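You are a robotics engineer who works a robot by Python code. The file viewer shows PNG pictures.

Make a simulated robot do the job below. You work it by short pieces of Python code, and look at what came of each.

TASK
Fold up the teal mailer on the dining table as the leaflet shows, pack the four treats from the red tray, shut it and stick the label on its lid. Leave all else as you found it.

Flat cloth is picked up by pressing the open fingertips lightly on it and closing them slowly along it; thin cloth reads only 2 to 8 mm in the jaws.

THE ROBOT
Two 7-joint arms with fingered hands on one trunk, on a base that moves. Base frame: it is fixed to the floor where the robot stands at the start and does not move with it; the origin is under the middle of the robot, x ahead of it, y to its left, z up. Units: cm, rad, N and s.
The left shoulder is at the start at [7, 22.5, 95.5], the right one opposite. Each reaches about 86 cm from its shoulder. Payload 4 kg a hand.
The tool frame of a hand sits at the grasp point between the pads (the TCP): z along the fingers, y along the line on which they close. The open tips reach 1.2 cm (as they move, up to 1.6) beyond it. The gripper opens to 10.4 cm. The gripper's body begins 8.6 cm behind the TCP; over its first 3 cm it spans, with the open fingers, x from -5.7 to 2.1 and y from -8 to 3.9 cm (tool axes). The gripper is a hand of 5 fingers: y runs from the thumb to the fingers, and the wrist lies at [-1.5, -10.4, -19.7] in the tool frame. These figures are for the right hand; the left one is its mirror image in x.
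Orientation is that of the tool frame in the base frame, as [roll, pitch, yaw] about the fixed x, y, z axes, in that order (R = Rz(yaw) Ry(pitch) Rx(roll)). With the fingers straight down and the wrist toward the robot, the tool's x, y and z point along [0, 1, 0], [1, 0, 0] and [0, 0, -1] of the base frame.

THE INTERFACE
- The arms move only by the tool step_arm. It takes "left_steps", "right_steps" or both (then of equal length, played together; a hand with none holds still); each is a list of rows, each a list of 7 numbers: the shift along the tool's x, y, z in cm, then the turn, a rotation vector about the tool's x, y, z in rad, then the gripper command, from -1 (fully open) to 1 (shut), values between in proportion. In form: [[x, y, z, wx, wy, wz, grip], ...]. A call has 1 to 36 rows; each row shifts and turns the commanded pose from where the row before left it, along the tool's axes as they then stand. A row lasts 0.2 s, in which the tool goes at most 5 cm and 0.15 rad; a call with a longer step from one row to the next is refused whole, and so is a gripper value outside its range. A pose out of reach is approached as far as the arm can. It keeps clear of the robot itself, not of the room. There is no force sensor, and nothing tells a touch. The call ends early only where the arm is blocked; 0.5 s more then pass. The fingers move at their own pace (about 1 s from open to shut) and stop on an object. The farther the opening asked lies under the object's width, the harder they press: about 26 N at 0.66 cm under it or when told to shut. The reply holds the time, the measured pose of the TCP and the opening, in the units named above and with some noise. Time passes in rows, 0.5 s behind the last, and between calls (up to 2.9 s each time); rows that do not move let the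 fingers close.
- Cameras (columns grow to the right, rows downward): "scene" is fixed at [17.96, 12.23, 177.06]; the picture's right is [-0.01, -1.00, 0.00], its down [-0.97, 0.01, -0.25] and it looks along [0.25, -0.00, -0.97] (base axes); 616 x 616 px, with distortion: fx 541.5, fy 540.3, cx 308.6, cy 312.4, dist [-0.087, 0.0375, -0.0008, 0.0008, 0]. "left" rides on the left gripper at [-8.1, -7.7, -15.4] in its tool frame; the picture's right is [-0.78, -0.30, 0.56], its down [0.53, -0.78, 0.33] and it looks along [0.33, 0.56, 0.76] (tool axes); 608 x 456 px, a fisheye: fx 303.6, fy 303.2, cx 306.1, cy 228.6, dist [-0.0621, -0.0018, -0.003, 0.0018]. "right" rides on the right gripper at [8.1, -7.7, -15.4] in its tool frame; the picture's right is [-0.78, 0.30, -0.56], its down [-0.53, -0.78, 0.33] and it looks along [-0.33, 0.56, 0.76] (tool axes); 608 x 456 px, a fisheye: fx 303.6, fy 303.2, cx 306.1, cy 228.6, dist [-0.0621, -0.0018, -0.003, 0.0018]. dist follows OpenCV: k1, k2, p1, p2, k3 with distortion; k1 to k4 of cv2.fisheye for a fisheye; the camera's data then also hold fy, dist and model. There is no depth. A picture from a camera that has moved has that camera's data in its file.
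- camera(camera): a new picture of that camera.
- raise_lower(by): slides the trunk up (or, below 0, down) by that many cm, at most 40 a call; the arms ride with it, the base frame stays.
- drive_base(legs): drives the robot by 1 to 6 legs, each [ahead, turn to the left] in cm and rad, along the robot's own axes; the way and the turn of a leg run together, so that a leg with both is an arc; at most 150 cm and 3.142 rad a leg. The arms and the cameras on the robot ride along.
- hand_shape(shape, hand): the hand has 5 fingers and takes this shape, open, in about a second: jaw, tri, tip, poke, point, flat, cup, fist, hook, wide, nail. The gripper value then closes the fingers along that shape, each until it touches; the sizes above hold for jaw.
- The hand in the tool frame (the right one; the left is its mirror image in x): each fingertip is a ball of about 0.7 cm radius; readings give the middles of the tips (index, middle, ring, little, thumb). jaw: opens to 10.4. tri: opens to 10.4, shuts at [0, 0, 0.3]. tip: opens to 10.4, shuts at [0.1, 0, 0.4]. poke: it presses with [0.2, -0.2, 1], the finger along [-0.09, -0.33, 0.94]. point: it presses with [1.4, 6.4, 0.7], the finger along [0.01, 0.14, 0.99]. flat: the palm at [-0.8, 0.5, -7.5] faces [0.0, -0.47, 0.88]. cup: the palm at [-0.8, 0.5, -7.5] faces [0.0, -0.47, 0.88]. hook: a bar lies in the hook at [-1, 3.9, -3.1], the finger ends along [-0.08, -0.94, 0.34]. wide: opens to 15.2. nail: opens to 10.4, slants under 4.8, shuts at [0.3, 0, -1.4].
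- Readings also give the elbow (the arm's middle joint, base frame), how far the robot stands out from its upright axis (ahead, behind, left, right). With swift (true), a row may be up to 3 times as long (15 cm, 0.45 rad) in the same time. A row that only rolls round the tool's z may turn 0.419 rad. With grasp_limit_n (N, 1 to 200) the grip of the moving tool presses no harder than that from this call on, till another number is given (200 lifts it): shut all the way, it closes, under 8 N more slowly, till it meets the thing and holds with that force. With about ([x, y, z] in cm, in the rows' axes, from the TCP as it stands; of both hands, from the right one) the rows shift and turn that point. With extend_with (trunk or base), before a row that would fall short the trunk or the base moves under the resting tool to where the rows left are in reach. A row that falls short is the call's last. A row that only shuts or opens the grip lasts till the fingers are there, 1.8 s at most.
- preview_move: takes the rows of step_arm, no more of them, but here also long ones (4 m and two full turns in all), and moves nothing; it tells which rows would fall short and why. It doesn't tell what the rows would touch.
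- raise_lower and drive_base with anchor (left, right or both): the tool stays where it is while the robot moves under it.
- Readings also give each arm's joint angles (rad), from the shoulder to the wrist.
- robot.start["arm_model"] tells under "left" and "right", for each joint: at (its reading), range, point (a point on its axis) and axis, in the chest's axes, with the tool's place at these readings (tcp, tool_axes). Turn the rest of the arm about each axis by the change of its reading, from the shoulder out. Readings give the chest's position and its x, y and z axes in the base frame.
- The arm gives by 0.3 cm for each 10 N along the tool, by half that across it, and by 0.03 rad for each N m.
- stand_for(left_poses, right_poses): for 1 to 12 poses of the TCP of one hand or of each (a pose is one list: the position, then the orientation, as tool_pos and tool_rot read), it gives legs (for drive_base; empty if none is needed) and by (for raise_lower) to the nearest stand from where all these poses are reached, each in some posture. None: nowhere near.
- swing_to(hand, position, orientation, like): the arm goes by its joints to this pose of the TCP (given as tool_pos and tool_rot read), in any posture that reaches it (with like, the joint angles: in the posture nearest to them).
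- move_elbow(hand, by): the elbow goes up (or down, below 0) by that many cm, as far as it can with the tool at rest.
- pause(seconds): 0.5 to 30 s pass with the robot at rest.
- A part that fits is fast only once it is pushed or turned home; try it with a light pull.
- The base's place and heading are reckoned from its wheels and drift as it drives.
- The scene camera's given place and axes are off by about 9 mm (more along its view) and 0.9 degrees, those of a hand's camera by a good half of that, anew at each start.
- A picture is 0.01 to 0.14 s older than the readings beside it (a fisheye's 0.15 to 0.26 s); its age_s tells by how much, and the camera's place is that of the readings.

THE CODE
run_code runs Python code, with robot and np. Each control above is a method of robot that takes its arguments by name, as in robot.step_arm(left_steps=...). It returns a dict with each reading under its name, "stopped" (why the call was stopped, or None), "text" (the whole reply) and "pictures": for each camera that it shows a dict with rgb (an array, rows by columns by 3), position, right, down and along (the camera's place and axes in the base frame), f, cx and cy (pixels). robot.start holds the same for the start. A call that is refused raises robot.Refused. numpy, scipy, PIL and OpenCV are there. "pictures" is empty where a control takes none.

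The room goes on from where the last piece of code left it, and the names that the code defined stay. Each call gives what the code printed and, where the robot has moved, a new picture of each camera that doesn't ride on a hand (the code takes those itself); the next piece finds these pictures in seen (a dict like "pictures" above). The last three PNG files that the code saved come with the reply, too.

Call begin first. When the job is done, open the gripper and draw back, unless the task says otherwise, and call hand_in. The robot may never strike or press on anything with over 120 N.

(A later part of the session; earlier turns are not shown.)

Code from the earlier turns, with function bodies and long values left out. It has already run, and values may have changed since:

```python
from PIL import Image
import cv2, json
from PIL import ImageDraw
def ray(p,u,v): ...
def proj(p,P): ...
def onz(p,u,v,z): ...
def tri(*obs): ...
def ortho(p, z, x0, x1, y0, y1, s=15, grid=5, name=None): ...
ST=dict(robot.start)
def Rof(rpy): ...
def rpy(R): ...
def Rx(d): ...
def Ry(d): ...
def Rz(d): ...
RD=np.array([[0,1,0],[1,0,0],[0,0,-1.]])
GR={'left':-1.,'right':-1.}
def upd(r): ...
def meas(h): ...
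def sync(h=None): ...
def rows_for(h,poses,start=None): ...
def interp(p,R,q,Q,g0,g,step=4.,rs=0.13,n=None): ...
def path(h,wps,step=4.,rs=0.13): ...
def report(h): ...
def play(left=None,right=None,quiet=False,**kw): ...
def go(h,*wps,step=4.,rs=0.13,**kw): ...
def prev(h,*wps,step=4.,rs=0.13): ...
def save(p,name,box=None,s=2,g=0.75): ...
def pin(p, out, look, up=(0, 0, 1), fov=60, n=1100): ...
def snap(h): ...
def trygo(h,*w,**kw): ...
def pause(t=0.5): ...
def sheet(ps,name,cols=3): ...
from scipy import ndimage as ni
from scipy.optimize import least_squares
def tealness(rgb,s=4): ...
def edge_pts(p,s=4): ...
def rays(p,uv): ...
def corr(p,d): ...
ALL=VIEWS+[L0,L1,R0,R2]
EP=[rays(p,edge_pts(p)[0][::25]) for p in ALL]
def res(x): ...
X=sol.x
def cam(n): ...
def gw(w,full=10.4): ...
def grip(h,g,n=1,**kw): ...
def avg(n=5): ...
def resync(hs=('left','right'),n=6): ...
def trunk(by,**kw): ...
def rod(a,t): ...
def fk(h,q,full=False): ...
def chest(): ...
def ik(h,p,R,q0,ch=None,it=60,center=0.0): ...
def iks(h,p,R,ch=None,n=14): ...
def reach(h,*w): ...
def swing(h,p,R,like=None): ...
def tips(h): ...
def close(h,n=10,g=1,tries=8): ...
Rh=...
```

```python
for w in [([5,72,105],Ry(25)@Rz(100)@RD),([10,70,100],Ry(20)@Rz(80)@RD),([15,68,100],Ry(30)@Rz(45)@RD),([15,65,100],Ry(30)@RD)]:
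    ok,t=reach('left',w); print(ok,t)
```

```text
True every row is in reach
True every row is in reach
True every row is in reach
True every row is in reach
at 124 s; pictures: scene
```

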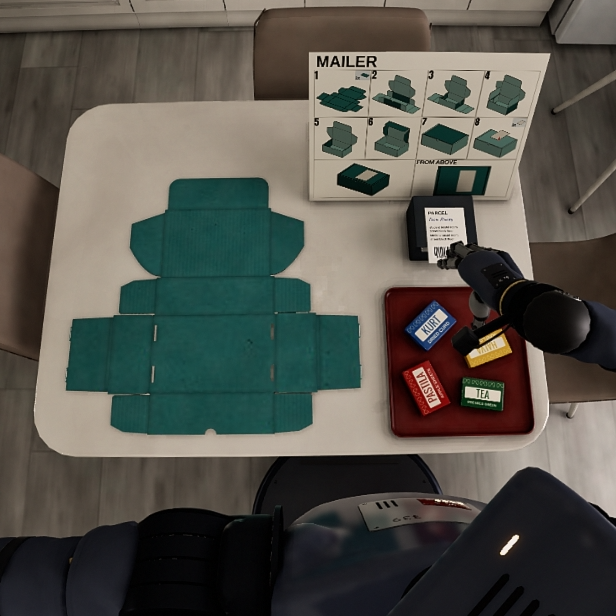

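```python
if trygo('left',([12,64,104],Ry(35)@Rz(10)@RD)):
    p=cam('left'); save(p,'a.png'); ortho(p,0,-130,60,-70,130,s=5,grid=20,name='b.png')
```

```text
left pos [ 11.61  63.92 104.15] err [-0.39 -0.08  0.15] rerr [-0.001, 0.004, -0.011] w 10.37 q [-0.96  0.85  1.46  1.85  1.18 -1.94 -0.39] elb [ -9.55  48.71 113.88]
at 128 s; pictures: scene, a.png, b.png
```

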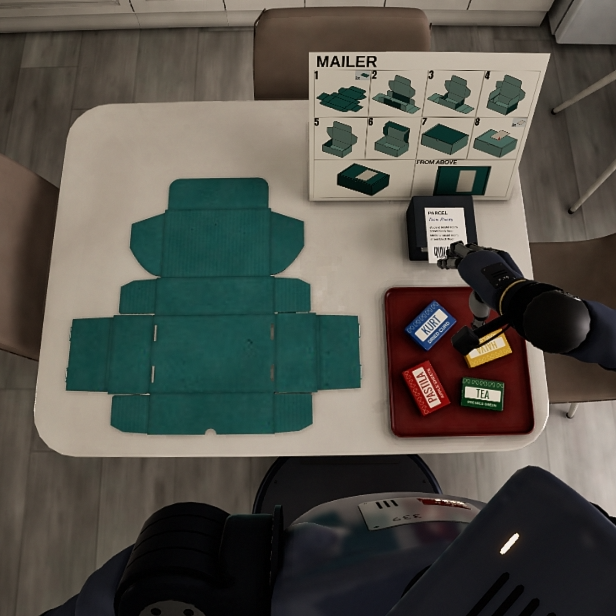

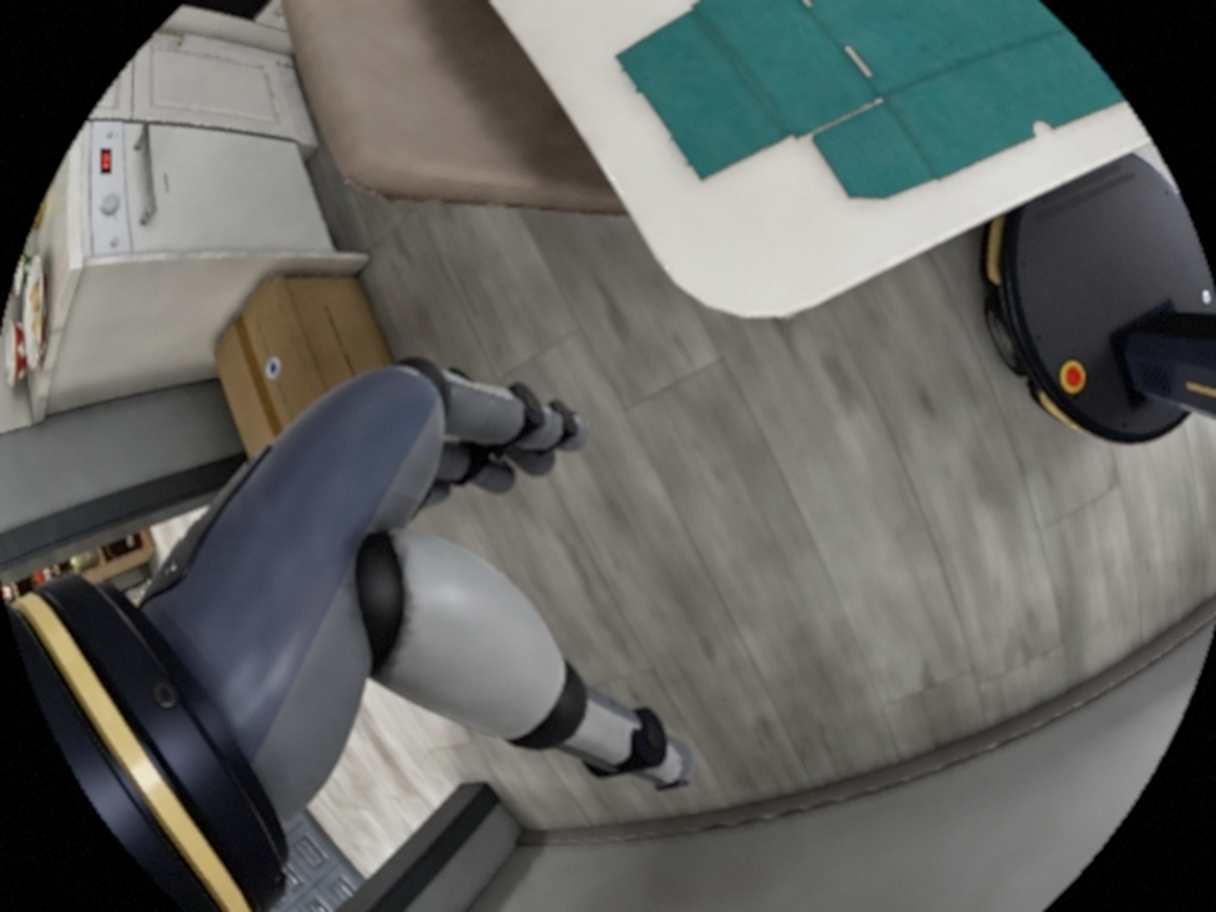

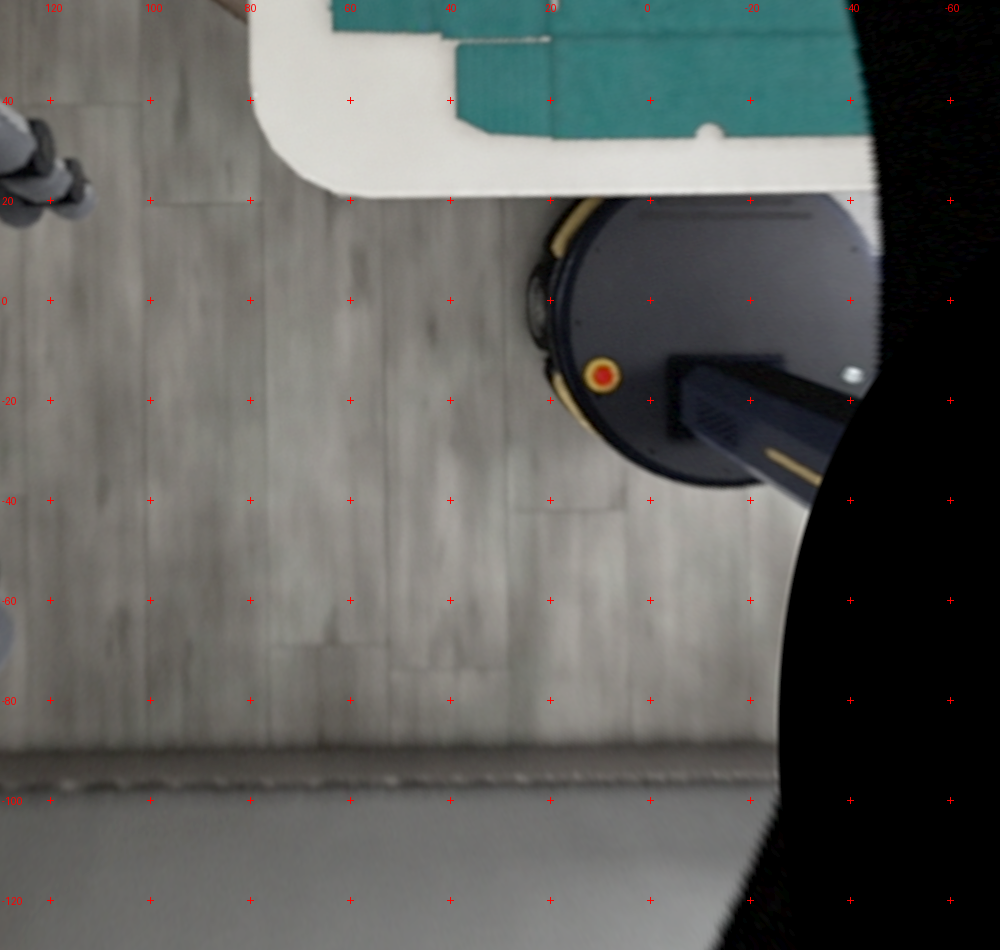

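```python
trygo('left',([35,50,104],RD),([44,22,104],Rz(-20)@RD))
trygo('right',([44,-18,104],Rz(20)@RD))
r=upd(robot.drive_base(legs=[[0,-0.96],[-37,0],[0,0.96]])); print(r['stopped'],ST['robot x, y, heading'])
x,y,th=ST['robot x, y, heading']
r=upd(robot.drive_base(legs=[[-8-x,0]])); print(r['stopped'],ST['robot x, y, heading'],ST['chest position'])
resync()
```

```text
left pos [ 43.52  22.03 104.28] err [-0.48  0.03  0.28] rerr [0.007, 0.001, -0.005] w 10.38 q [-0.69  2.1   0.49  2.38  1.   -0.71  1.16] elb [ 19.53  50.64 137.91]
right pos [ 44.07 -17.96 104.  ] err [0.07 0.04 0.  ] rerr [0.003, 0.002, 0.0] w 9.55 q [ 0.94  1.05 -0.94  2.37  0.94 -1.39  0.83] elb [ 22.16 -50.54 116.02]
None [-21.81, 29.25, -0.016]
None [-7.5, 28.77, -0.014] [-7.64, 29.12, 125.67]
left bias [-7.73 28.64  0.14]
right bias [-7.7  28.59  0.08]
at 148 s; pictures: scene
```

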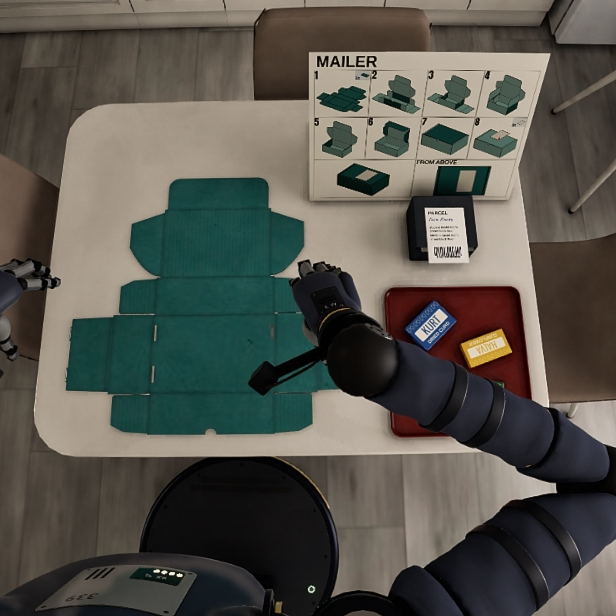

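```python
trunk(-6)
q,e,m,el=ik('left',[40,48,98],Rz(-40)@RD,[0.6,0.7,-0.8,2.2,0.7,-1.7,0.7]); print(q,e,m,el)
swing('left',[40,48,98],Rz(-40)@RD,q)
trygo('right',([40,10,98],Rz(40)@RD))
V2=[]
def snap(h):
    pause(); p=robot.camera(camera=h)['pictures'][h]; p['hand']=h; return p
V2+=[snap('left'),snap('right')]
play(left=path('left',[([42,48,90],Rz(-70)@RD)]),right=path('right',[([42,12,90],Rz(70)@RD)])); V2+=[snap('left'),snap('right')]
play(left=path('left',[([44,47,92],Rz(-10)@RD)]),right=path('right',[([44,13,92],Rz(10)@RD)])); V2+=[snap('left'),snap('right')]
play(left=path('left',[([38,62,98],Rz(-30)@RD)]),right=path('right',[([36,-8,98],Rz(30)@RD)])); V2+=[snap('left'),snap('right')]
S2=robot.camera(camera='scene')['pictures']['scene']
sheet(V2,'a.png')
```

```text
left bias [ 0.07 -0.04 -5.95]
right bias [ 0.09  0.08 -5.91]
chest [-7.53, 29.03, 119.71]
[ 0.68  0.93 -0.55  2.16  1.14 -1.39  0.2 ] 4.738961781069787e-06 0.34891263804905437 [ 14.31  77.06 104.79]
left pos [40.   48.01 97.99] err [ 0.    0.01 -0.01] rerr [0.003, 0.001, -0.001] w 10.38 q [ 0.69  0.93 -0.56  2.16  1.14 -1.39  0.2 ] elb [ 14.51  76.94 104.71]
right pos [39.96  9.83 97.83] err [-0.04 -0.17 -0.17] rerr [0.007, -0.002, 0.004] w 9.55 q [ 0.96  1.06 -0.92  2.15  1.22 -1.18  0.27] elb [ 13.91 -22.01 110.91]
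left pos [42.01 47.89 90.05] err [ 0.01 -0.11  0.05] rerr [-0.001, -0.001, -0.002] w 10.38 q [ 0.65  0.85 -0.64  1.84  1.41 -1.28 -0.57] elb [ 14.87  75.51 102.74]
right pos [41.91 11.85 89.88] err [-0.09 -0.15 -0.12] rerr [0.0, 0.003, -0.002] w 9.55 q [ 0.89  0.91 -1.    1.84  1.49 -1.1  -0.5 ] elb [ 16.21 -18.96 106.94]
left pos [43.97 46.99 91.92] err [-0.03 -0.01 -0.08] rerr [0.001, 0.001, 0.001] w 10.38 q [ 0.61  0.73 -0.65  2.1   0.6  -1.51  0.68] elb [16.27 72.14 99.6 ]
right pos [44.01 13.01 91.89] err [ 0.01  0.01 -0.11] rerr [0.003, -0.002, 0.001] w 9.55 q [ 0.87  0.8  -1.    2.09  0.67 -1.41  0.89] elb [ 18.11 -16.34 104.79]
left pos [38.01 61.94 97.95] err [ 0.01 -0.06 -0.05] rerr [0.002, -0.002, 0.005] w 10.38 q [ 0.19  1.44 -0.18  2.14  1.41 -1.01  0.09] elb [  2.77  84.37 115.44]
right pos [35.76 -7.96 97.85] err [-0.24  0.04 -0.15] rerr [-0.0, -0.002, -0.002] w 9.55 q [ 0.71  1.65 -0.81  2.1   1.62 -0.8  -0.08] elb [ -1.06 -26.53 121.41]
at 172 s; pictures: scene, a.png
```

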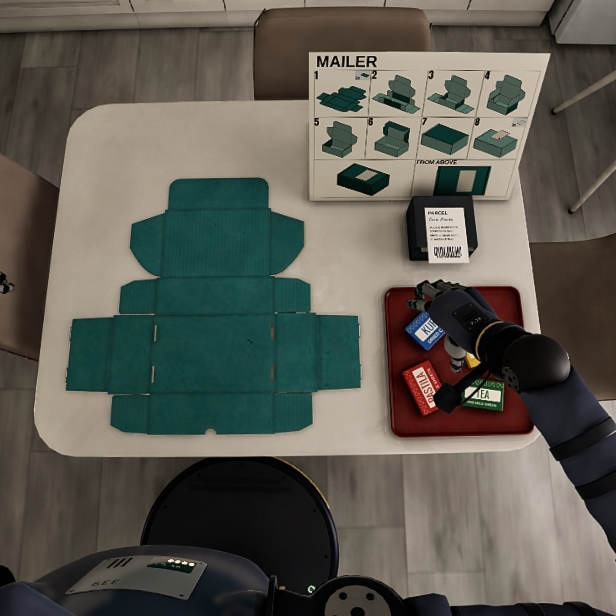

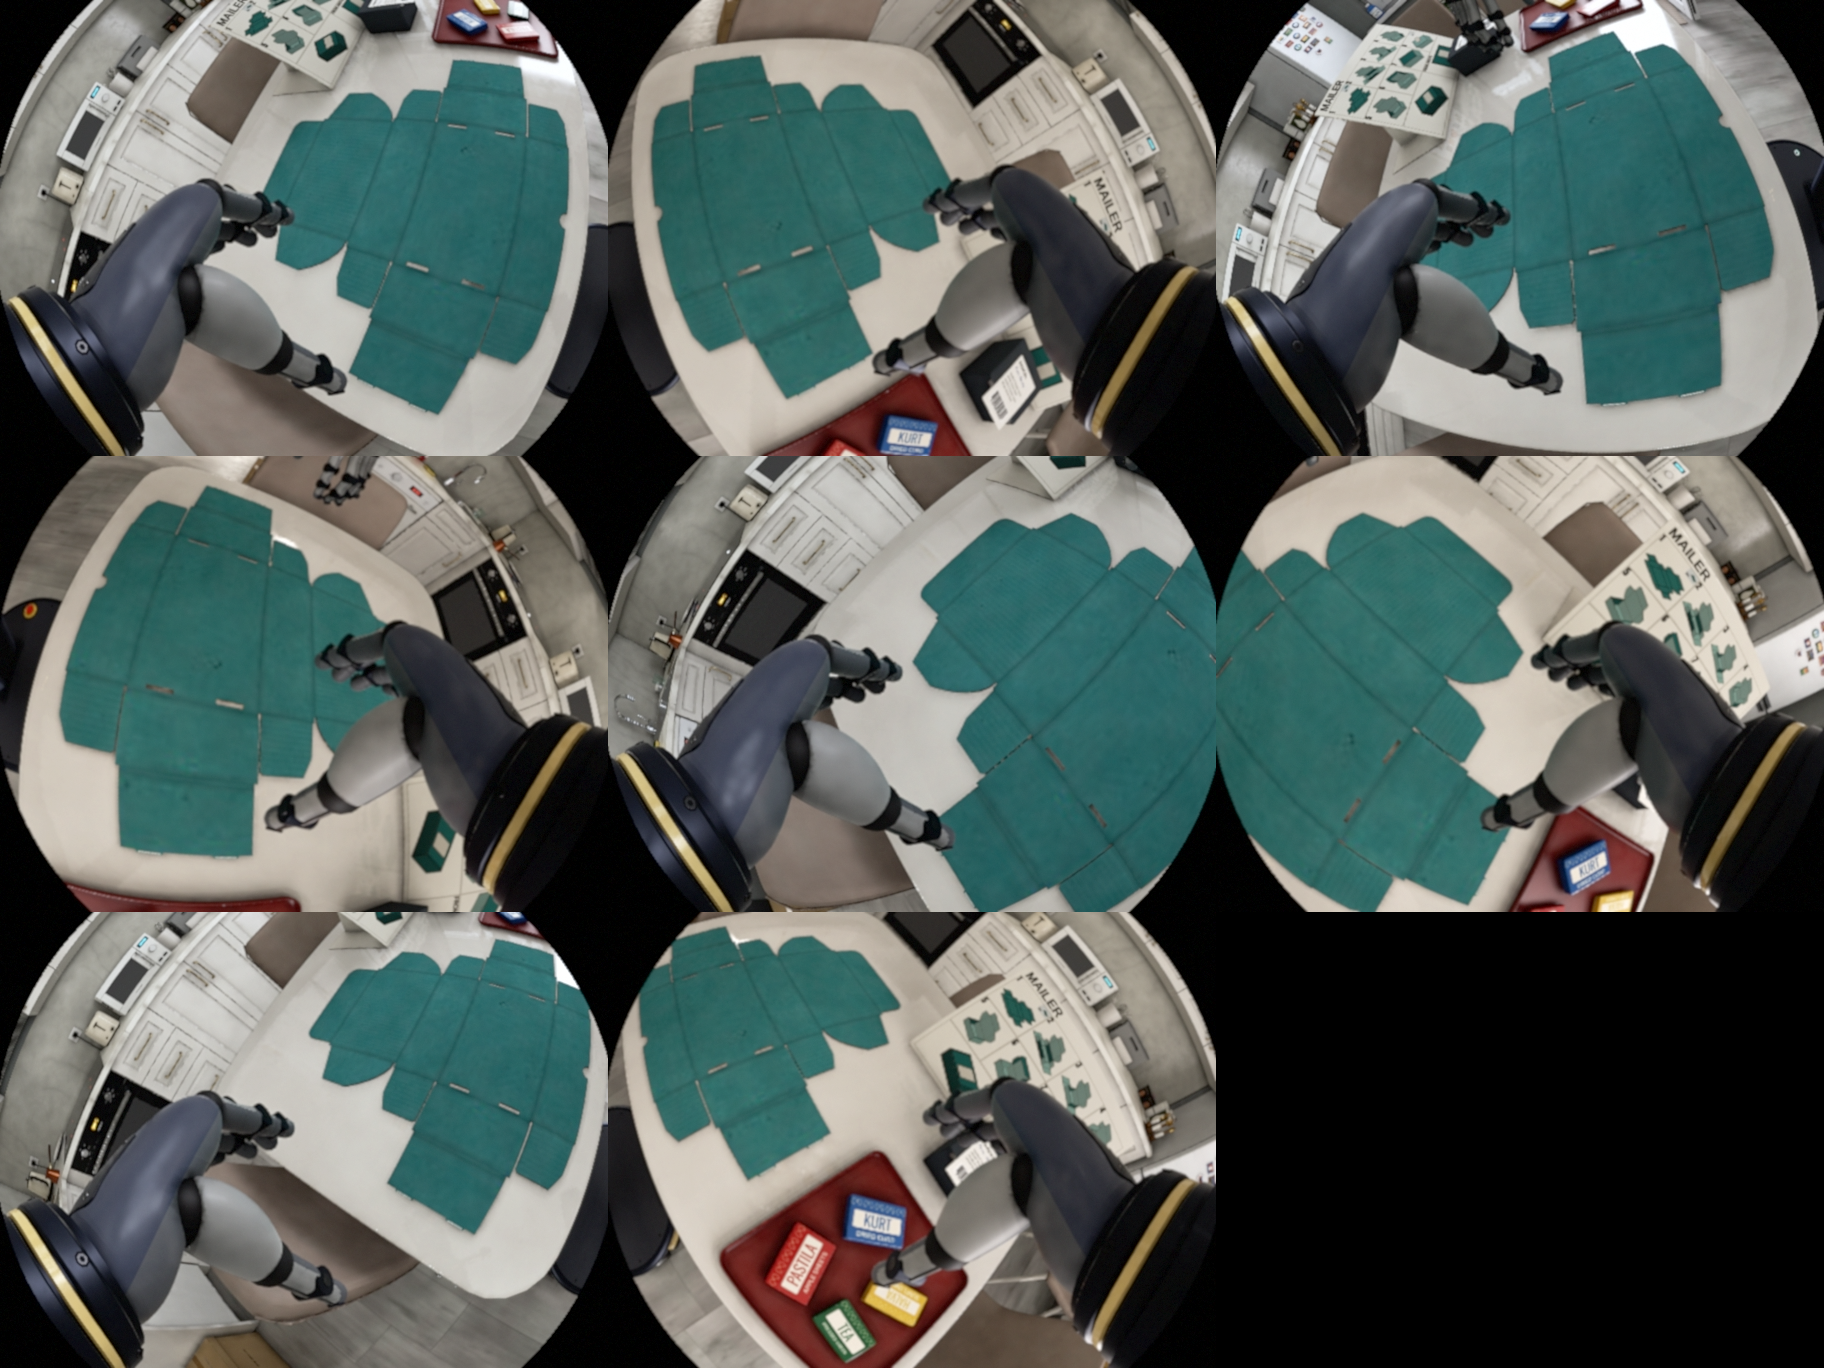

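```python
e,mS=edge_pts(S2); sd=(ni.distance_transform_edt(~mS)-ni.distance_transform_edt(mS))/4
ALL2=ALL+V2; EP2=EP+[rays(p,edge_pts(p)[0][::25]) for p in V2]; n1=len(ALL)
def moved(p,d):
    Q=Rz(np.degrees(d[2])); q=dict(p); c=np.array([37,30,0.])
    q['position']=Q@(p['position']-c)+c+[d[0],d[1],0]
    for k in('right','down','along'): q[k]=Q@p[k]
    return q
def res2(x):
    S=corr(S2,x[0:6]); out=[]
    for i,(p,c) in enumerate(zip(ALL2,EP2)):
        q=corr(p,(x[6:12] if p['hand']=='left' else x[12:18])+x[22+6*i:28+6*i])
        if i>=n1: q=moved(q,x[19:22])
        d=c@np.stack([q['right'],q['down'],q['along']])
        P=q['position']+d*((x[18]-q['position'][2])/d[:,2])[:,None]; uv=(proj(S,P)+.5)*4-.5
        out.append(ni.map_coordinates(sd,[uv[:,1],uv[:,0]],order=1,mode='nearest')*0.19/0.15)
    pri=[x[0:3]/0.9,x[3:6]/0.015,x[6:9]/0.4,x[9:12]/0.008,x[12:15]/0.4,x[15:18]/0.008,(x[22:].reshape(-1,6)/np.array([.1,.1,.1,.003,.003,.003])).ravel()]
    o=np.concatenate(out); o=np.sign(o)*np.sqrt(2*np.log1p(o*o/2))*0.6
    return np.concatenate([o]+pri)
x0=np.zeros(22+6*len(ALL2)); x0[:19]=X[:19]
sol=least_squares(res2,x0,x_scale=np.array(([1,1,1,.02,.02,.02]*3+[1,1,1,.02]+[1,1,1,.02,.02,.02]*len(ALL2))),max_nfev=40)
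X2=sol.x; print(np.round(X2[:22],4).tolist(),sol.cost,np.median(abs(sol.fun)))
CAL={'scene':X2[0:6].copy(),'left':X2[6:12].copy(),'right':X2[12:18].copy()}; DRIFT=X2[19:22].copy()
def unmoved(p,d):
    Q=Rz(-np.degrees(d[2])); q=dict(p); c=np.array([37,30,0.])
    q['position']=Q@(p['position']-c-[d[0],d[1],0])+c
    for k in('right','down','along'): q[k]=Q@p[k]
    return q
def cam(n):
    p=corr(robot.camera(camera=n)['pictures'][n],CAL[n]); return unmoved(p,DRIFT) if n=='scene' else p
ortho(cam('scene'),75.1,15,78,-5,66,s=21,name='a.png')
def shape(h,s):
    r=upd(robot.hand_shape(shape=s,hand=h)); GR[h]=-1.; print(h,s,ST[h+'_gripper_width'],ST[h+'_fingertips'],r['stopped'])
shape('right','nail')
for w in (7,4.8,4,3,2,1,0):
    grip('right',gw(w),n=3,quiet=True,grasp_limit_n=200); print(w,ST['right_gripper_width'],ST['right_fingertips'])
```

```text
[0.2249, 0.509, -0.2799, 0.012, 0.0039, -0.0086, 0.085, -0.288, 0.4759, 0.0056, 0.0119, -0.0016, -0.1704, 0.3477, -0.3937, -0.0047, 0.0016, 0.0071, 75.049, 0.3917, 0.3865, -0.0074] 121.5579040823669 0.2033691307128044
right nail 9.75 [[0.04, 5.76, 0.21], [-0.94, -0.37, -4.64], [-2.51, -0.68, -5.1], [-3.75, -0.88, -5.59], [0.0, -5.94, 0.09]] None
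7 7.07 [[-0.04, 4.2, 0.2], [-0.88, -0.47, -4.74], [-2.48, -0.87, -5.64], [-3.58, -0.88, -6.18], [0.01, -4.27, 0.19]]
4.8 4.79 [[0.18, 3.13, -1.37], [-0.88, -0.33, -4.68], [-2.49, -0.65, -5.52], [-3.72, -0.82, -6.08], [0.05, -3.22, -1.39]]
4 4.08 [[0.05, 2.66, -1.41], [-0.88, -0.33, -4.68], [-2.49, -0.65, -5.52], [-3.57, -0.8, -6.15], [0.14, -2.8, -1.55]]
3 3.04 [[0.28, 2.24, -1.4], [-0.95, -0.47, -4.67], [-2.49, -0.65, -5.52], [-3.57, -0.8, -6.15], [0.19, -2.27, -1.52]]
2 2.05 [[0.35, 1.68, -1.41], [-0.86, -0.36, -4.67], [-2.49, -0.65, -5.52], [-3.57, -0.8, -6.15], [0.21, -1.8, -1.53]]
1 0.94 [[0.28, 1.17, -1.36], [-0.89, -0.4, -4.71], [-2.49, -0.65, -5.52], [-3.57, -0.8, -6.15], [0.32, -1.21, -1.47]]
0 0.01 [[0.4, 0.37, -1.37], [-0.79, -0.35, -5.31], [-2.54, -0.71, -5.99], [-3.65, -0.7, -6.72], [0.31, -0.54, -1.55]]
at 187 s; pictures: scene, a.png
```

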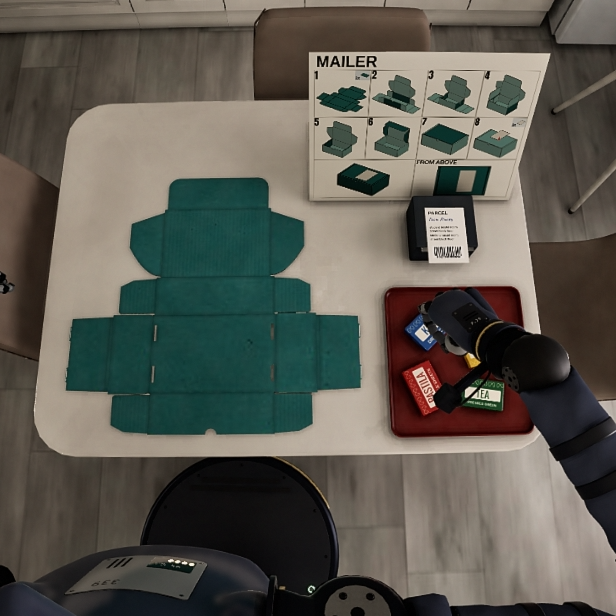

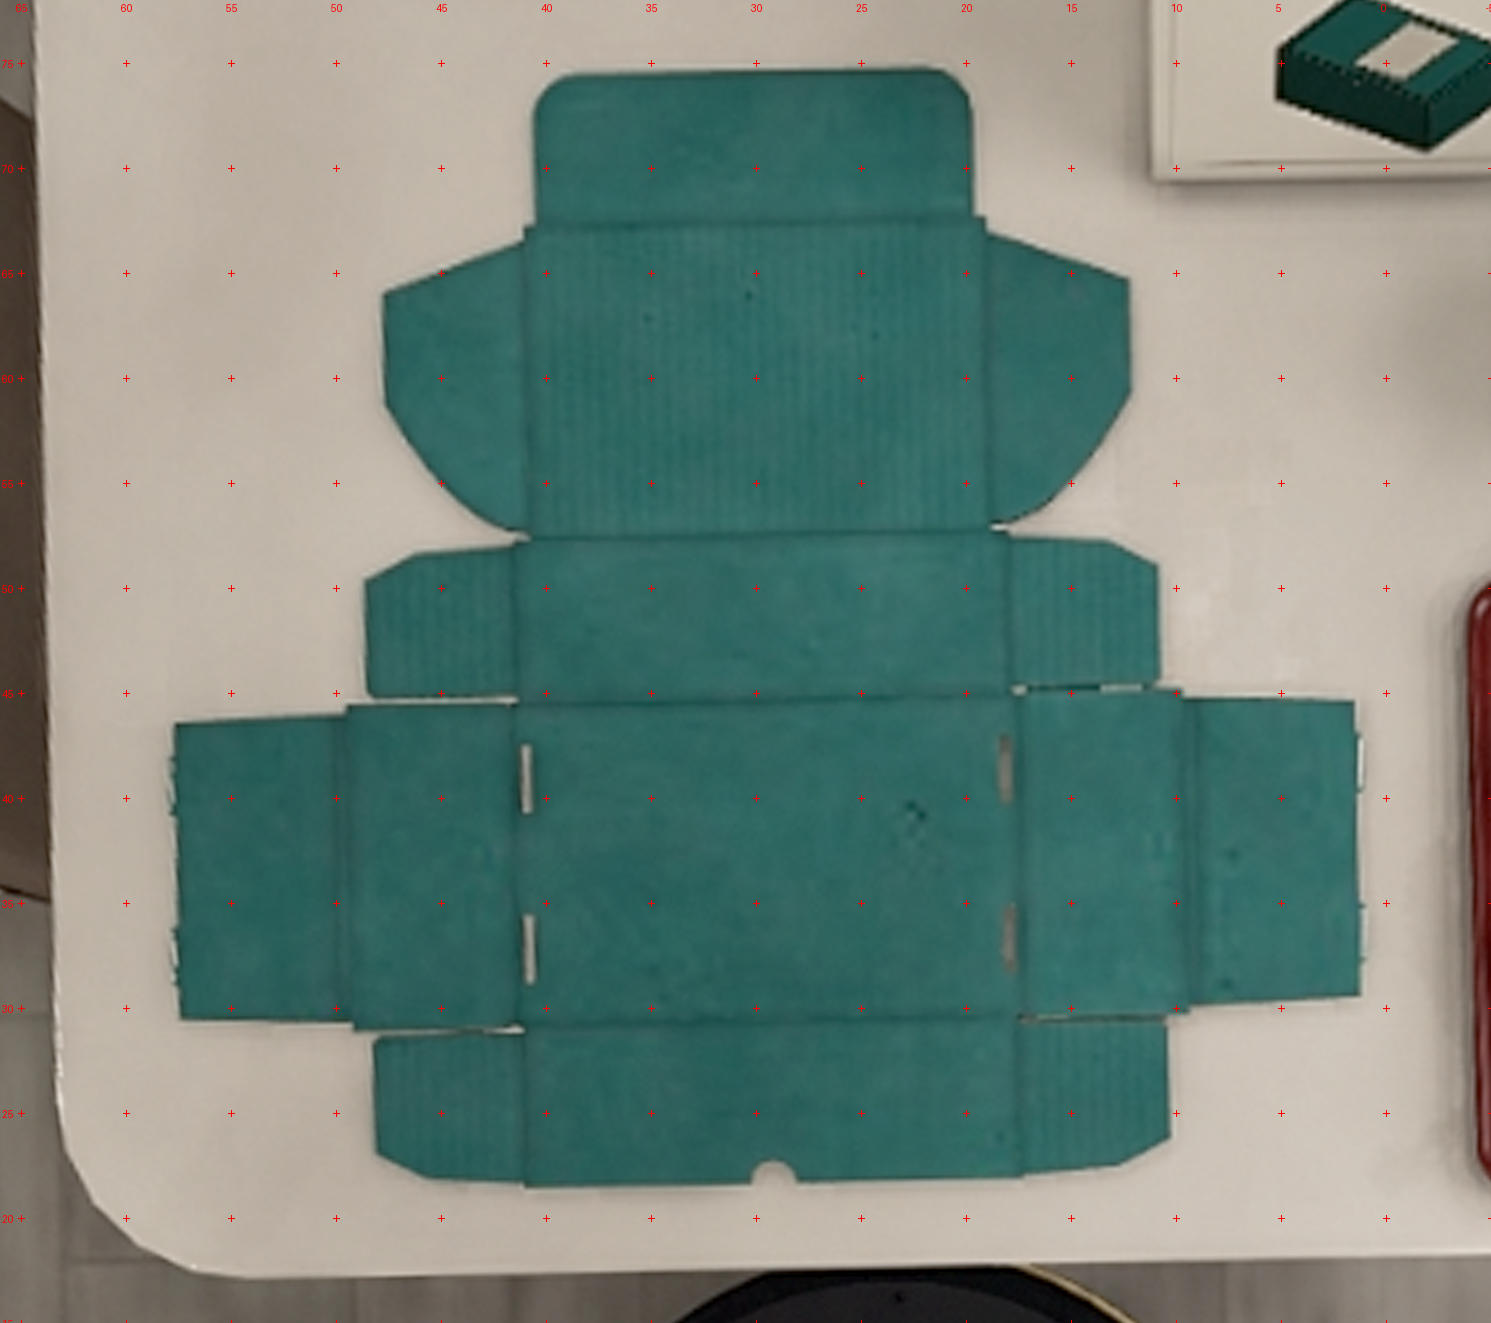

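```python
shape('left','nail'); grip('left',gw(1),n=2,quiet=True)
trygo('left',([43,47,82],Rz(-80)@RD))
trygo('right',([38,29,90],Rz(0)@RD,gw(4)))
pause(); p=cam('left'); save(p,'a.png'); q=pin(p,'b.png',[37,29,95],fov=55,n=1000)
t=tips('right'); I=Image.open('b.png'); D=ImageDraw.Draw(I)
for u,v in proj(q,np.vstack([t,meas('right')[0]])): D.ellipse([u-4,v-4,u+4,v+4],outline=(255,0,0))
I.save('b.png'); save(cam('right'),'c.png',box=(200,130,480,410),s=4)
```

```text
left nail 9.78 [[-0.01, 5.77, 0.19], [0.87, -0.32, -4.3], [2.49, -0.81, -5.06], [3.71, -0.98, -5.68], [-0.03, -5.9, 0.21]] None
left pos [42.86 46.8  82.01] err [-0.14 -0.2   0.01] rerr [0.004, 0.006, -0.001] w 0.97 q [ 0.59  0.72 -0.68  1.63  1.39 -1.27 -0.89] elb [15.21 71.99 98.91]
right pos [37.83 29.   89.92] err [-0.17  0.   -0.08] rerr [-0.002, 0.002, 0.003] w 4.06 q [ 0.87  0.29 -1.22  2.05  0.33 -1.83  1.29] elb [24.03 -1.57 99.38]
at 195 s; pictures: scene, a.png, b.png, c.png
```

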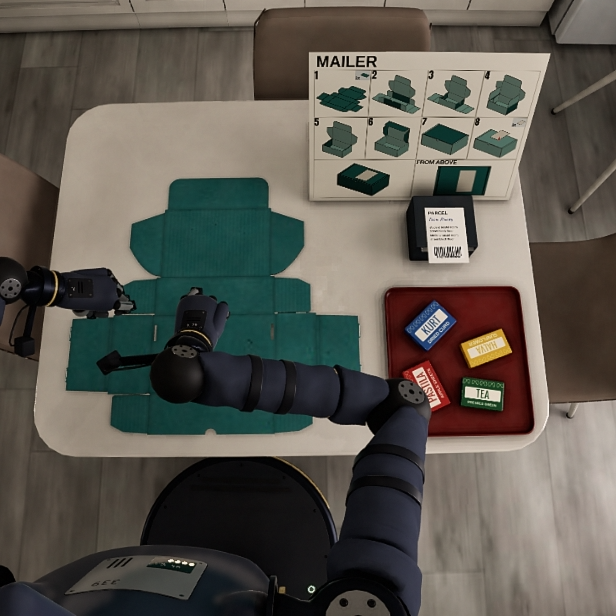

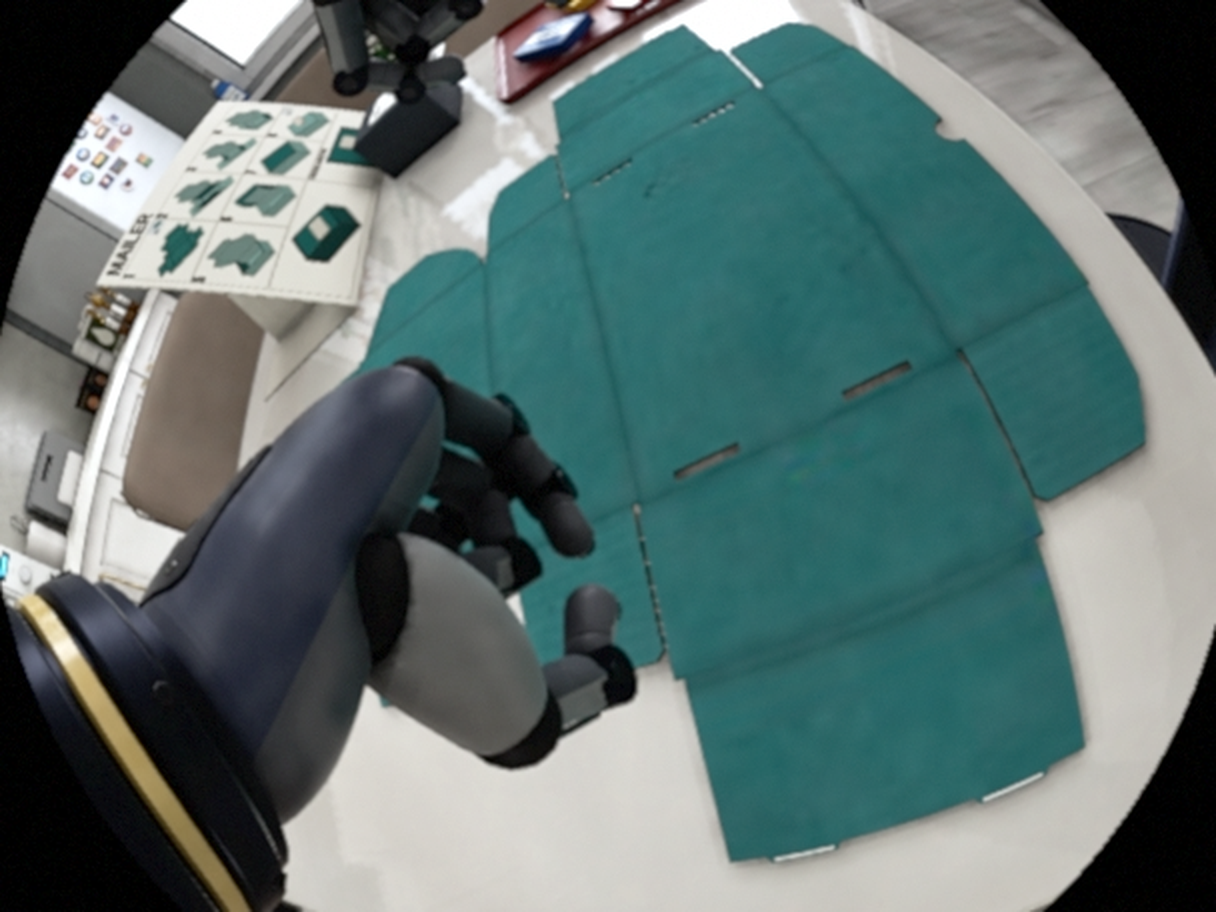

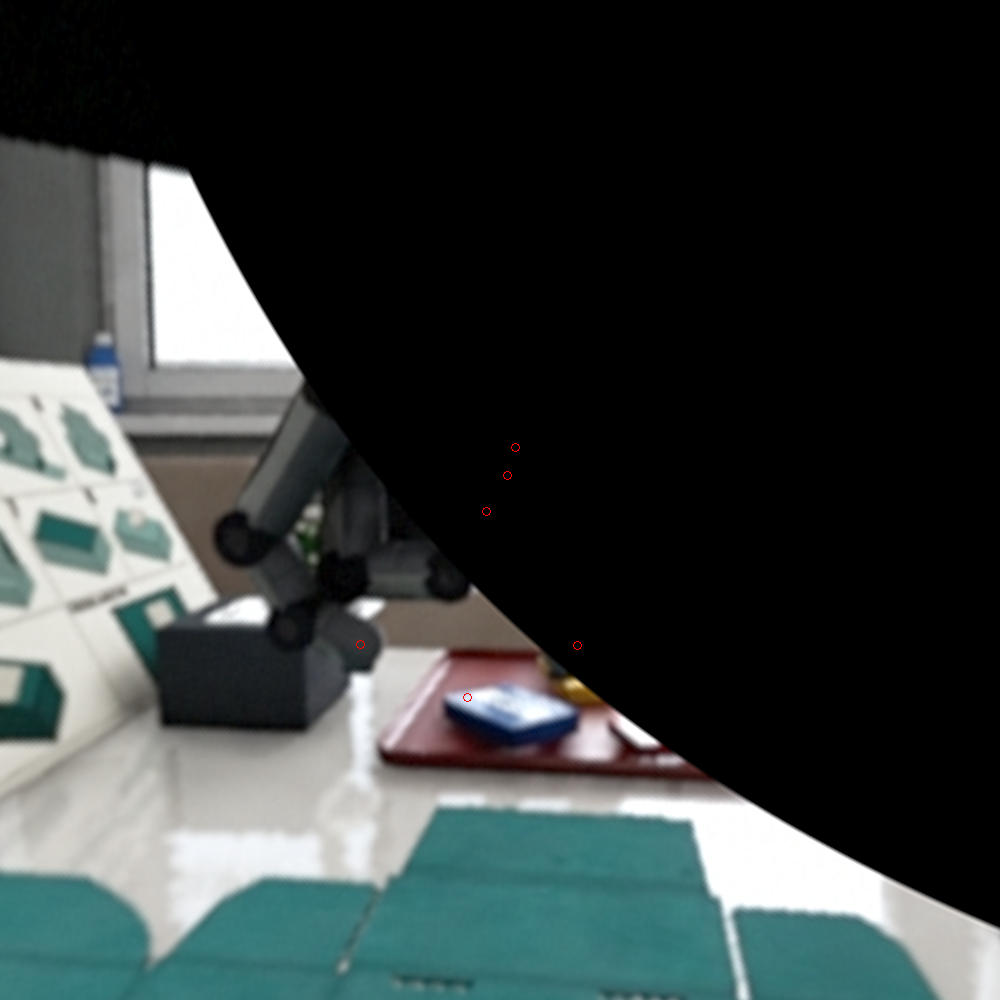

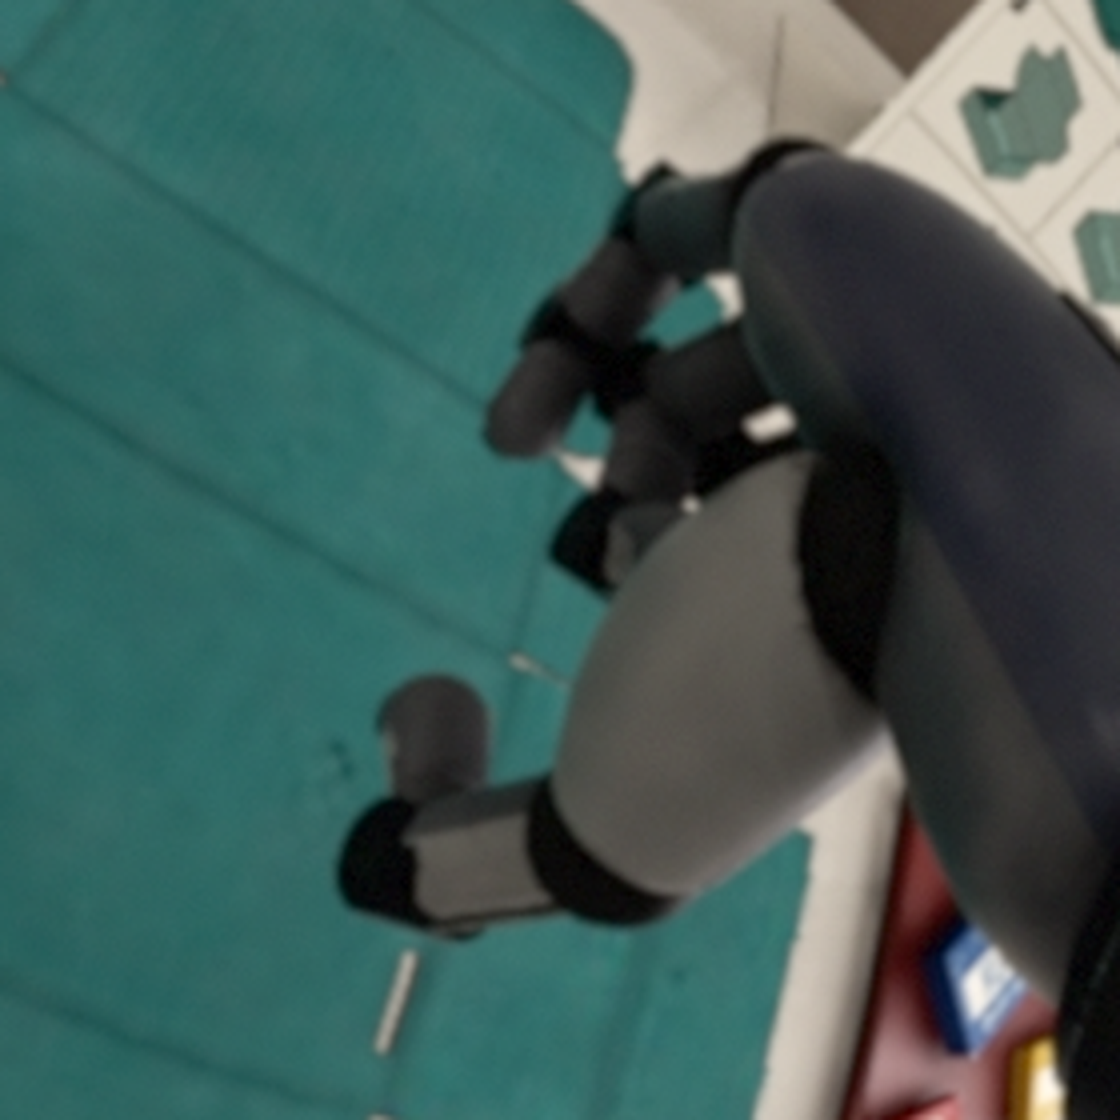

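```python
trygo('left',([47,44,93],Rx(-38)@Rz(-80)@RD))
trygo('right',([38,29,88],RD))
def toolview(p,h,xplane=0.,s=22,yr=(-14,12),zr=(-24,4)):
    P0,R=meas(h); ys=yr[1]-(np.arange((yr[1]-yr[0])*s)+.5)/s; zs=zr[0]+(np.arange((zr[1]-zr[0])*s)+.5)/s
    Z,Y=np.meshgrid(zs,ys,indexing='ij'); P=P0+np.stack([np.full(Y.size,xplane),Y.ravel(),Z.ravel()],1)@R.T
    uv=proj(p,P).astype(np.float32); im=cv2.remap(p['rgb'],uv[:,0].reshape(Y.shape),uv[:,1].reshape(Y.shape),cv2.INTER_CUBIC)
    I=Image.fromarray((255*(im/255.)**0.55).astype(np.uint8)); D=ImageDraw.Draw(I)
    for y in range(yr[0],yr[1],2):
        D.text(((yr[1]-y)*s-4,2),str(y),fill=(255,0,0))
        for z in range(zr[0],zr[1],2):
            u=(yr[1]-y)*s; v=(z-zr[0])*s; D.ellipse([u-1,v-1,u+1,v+1],fill=(255,0,0))
    for z in range(zr[0],zr[1],2): D.text((2,(z-zr[0])*s-5),str(z),fill=(255,0,0))
    return I
def grid(ims,name,cols=3):
    w=max(m.width for m in ims); h=max(m.height for m in ims); I=Image.new('RGB',(w*min(cols,len(ims)),h*((len(ims)+cols-1)//cols)))
    for i,m in enumerate(ims): I.paste(m,(w*(i%cols),h*(i//cols)))
    I.save(name)
ims=[]; TV={}
for s_,w in [('nail',4.5),('nail',0),('tip',0),('jaw',0),('jaw',6),('poke',None),('point',None),('flat',None),('hook',None)]:
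    if ST['right_shape']!=s_: shape('right',s_)
    if w is not None: grip('right',gw(w),n=2,quiet=True)
    pause(); p=cam('left'); print(s_,w,ST['right_fingertips']); ims.append(toolview(p,'right',0.3)); TV[(s_,w)]=ims[-1]
    if s_=='nail' and w>1: toolview(p,'right',0.2,s=90,yr=(-6,8),zr=(-8,2)).save('b.png')
grid(ims,'a.png')
```

```text
left pos [46.91 44.01 92.9 ] err [-0.09  0.01 -0.1 ] rerr [0.003, 0.002, -0.0] w 0.97 q [ 0.57  0.6  -0.37  1.39  1.95 -1.33 -1.18] elb [16.03 69.36 97.49]
right pos [37.85 28.9  87.92] err [-0.15 -0.1  -0.08] rerr [-0.002, 0.002, -0.005] w 4.06 q [ 0.83  0.3  -1.24  2.03  0.29 -1.79  1.3 ] elb [23.26 -1.95 98.74]
nail 4.5 [[0.08, 2.95, -1.35], [-0.9, -0.37, -4.68], [-2.49, -0.71, -5.52], [-3.6, -0.79, -6.26], [0.1, -3.03, -1.56]]
nail 0 [[0.38, 0.28, -1.5], [-0.79, -0.23, -5.35], [-2.47, -0.74, -6.06], [-3.67, -0.8, -6.72], [0.32, -0.59, -1.47]]
right tip 9.42 [[-0.06, 5.17, 0.4], [-0.95, -0.35, -4.8], [-2.48, -0.74, -5.78], [-3.62, -0.94, -6.56], [0.1, -5.67, 0.19]] None
tip 0 [[-0.03, 4.65, 0.56], [-0.87, -0.41, -4.75], [-2.48, -0.68, -5.51], [-3.64, -0.85, -6.18], [0.01, -0.28, 0.32]]
right jaw 9.64 [[0.68, 5.55, 0.4], [-1.07, 5.51, 0.46], [-2.72, 5.06, 0.13], [-4.25, 4.96, -1.52], [0.0, -5.27, 0.45]] None
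jaw 0 [[0.62, 3.47, 0.7], [-0.95, -0.55, -0.04], [-2.83, 2.43, -0.03], [-4.36, 2.59, -1.25], [0.33, 2.36, -1.0]]
jaw 6 [[0.58, 3.71, 0.42], [-1.12, 3.77, 0.4], [-2.73, 3.81, -0.04], [-4.32, 3.93, -1.22], [0.01, -3.77, 0.28]]
right poke 0.0 [[0.23, 0.66, 0.46], [-0.9, -0.47, -4.2], [-2.6, -0.7, -4.98], [-3.88, -0.9, -5.73], [0.98, 0.12, -4.01]] None
poke None [[0.18, 0.11, 0.28], [-0.86, -0.34, -4.68], [-2.53, -0.71, -5.65], [-3.8, -0.8, -6.25], [0.59, -0.34, -4.05]]
right point 0.0 [[1.3, 6.11, 0.03], [-0.94, -0.66, -5.53], [-2.55, -1.1, -5.75], [-3.65, -0.99, -6.31], [1.76, 3.34, -2.8]] None
point None [[1.4, 6.31, 0.03], [-0.85, -0.64, -5.66], [-2.46, -1.04, -6.19], [-3.71, -1.08, -6.66], [1.79, 3.07, -2.7]]
right flat 0.0 [[1.17, 9.63, -2.42], [-1.16, 10.22, -1.58], [-3.31, 9.21, -1.94], [-5.64, 6.89, -2.86], [4.13, 5.61, -4.78]] None
flat None [[1.17, 9.63, -2.42], [-1.13, 10.58, -1.88], [-3.34, 9.81, -2.44], [-5.5, 7.61, -3.62], [4.13, 5.62, -4.62]]
right hook 4.0 [[0.91, 3.63, -1.58], [-1.01, 4.11, -0.8], [-2.77, 3.5, -1.43], [-4.71, 2.5, -2.83], [4.91, 4.93, -4.16]] None
hook None [[0.81, 3.39, -1.71], [-1.03, 3.62, -0.99], [-2.9, 3.19, -1.48], [-4.65, 2.24, -3.02], [4.91, 4.93, -4.16]]
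at 226 s; pictures: scene, b.png, a.png
```

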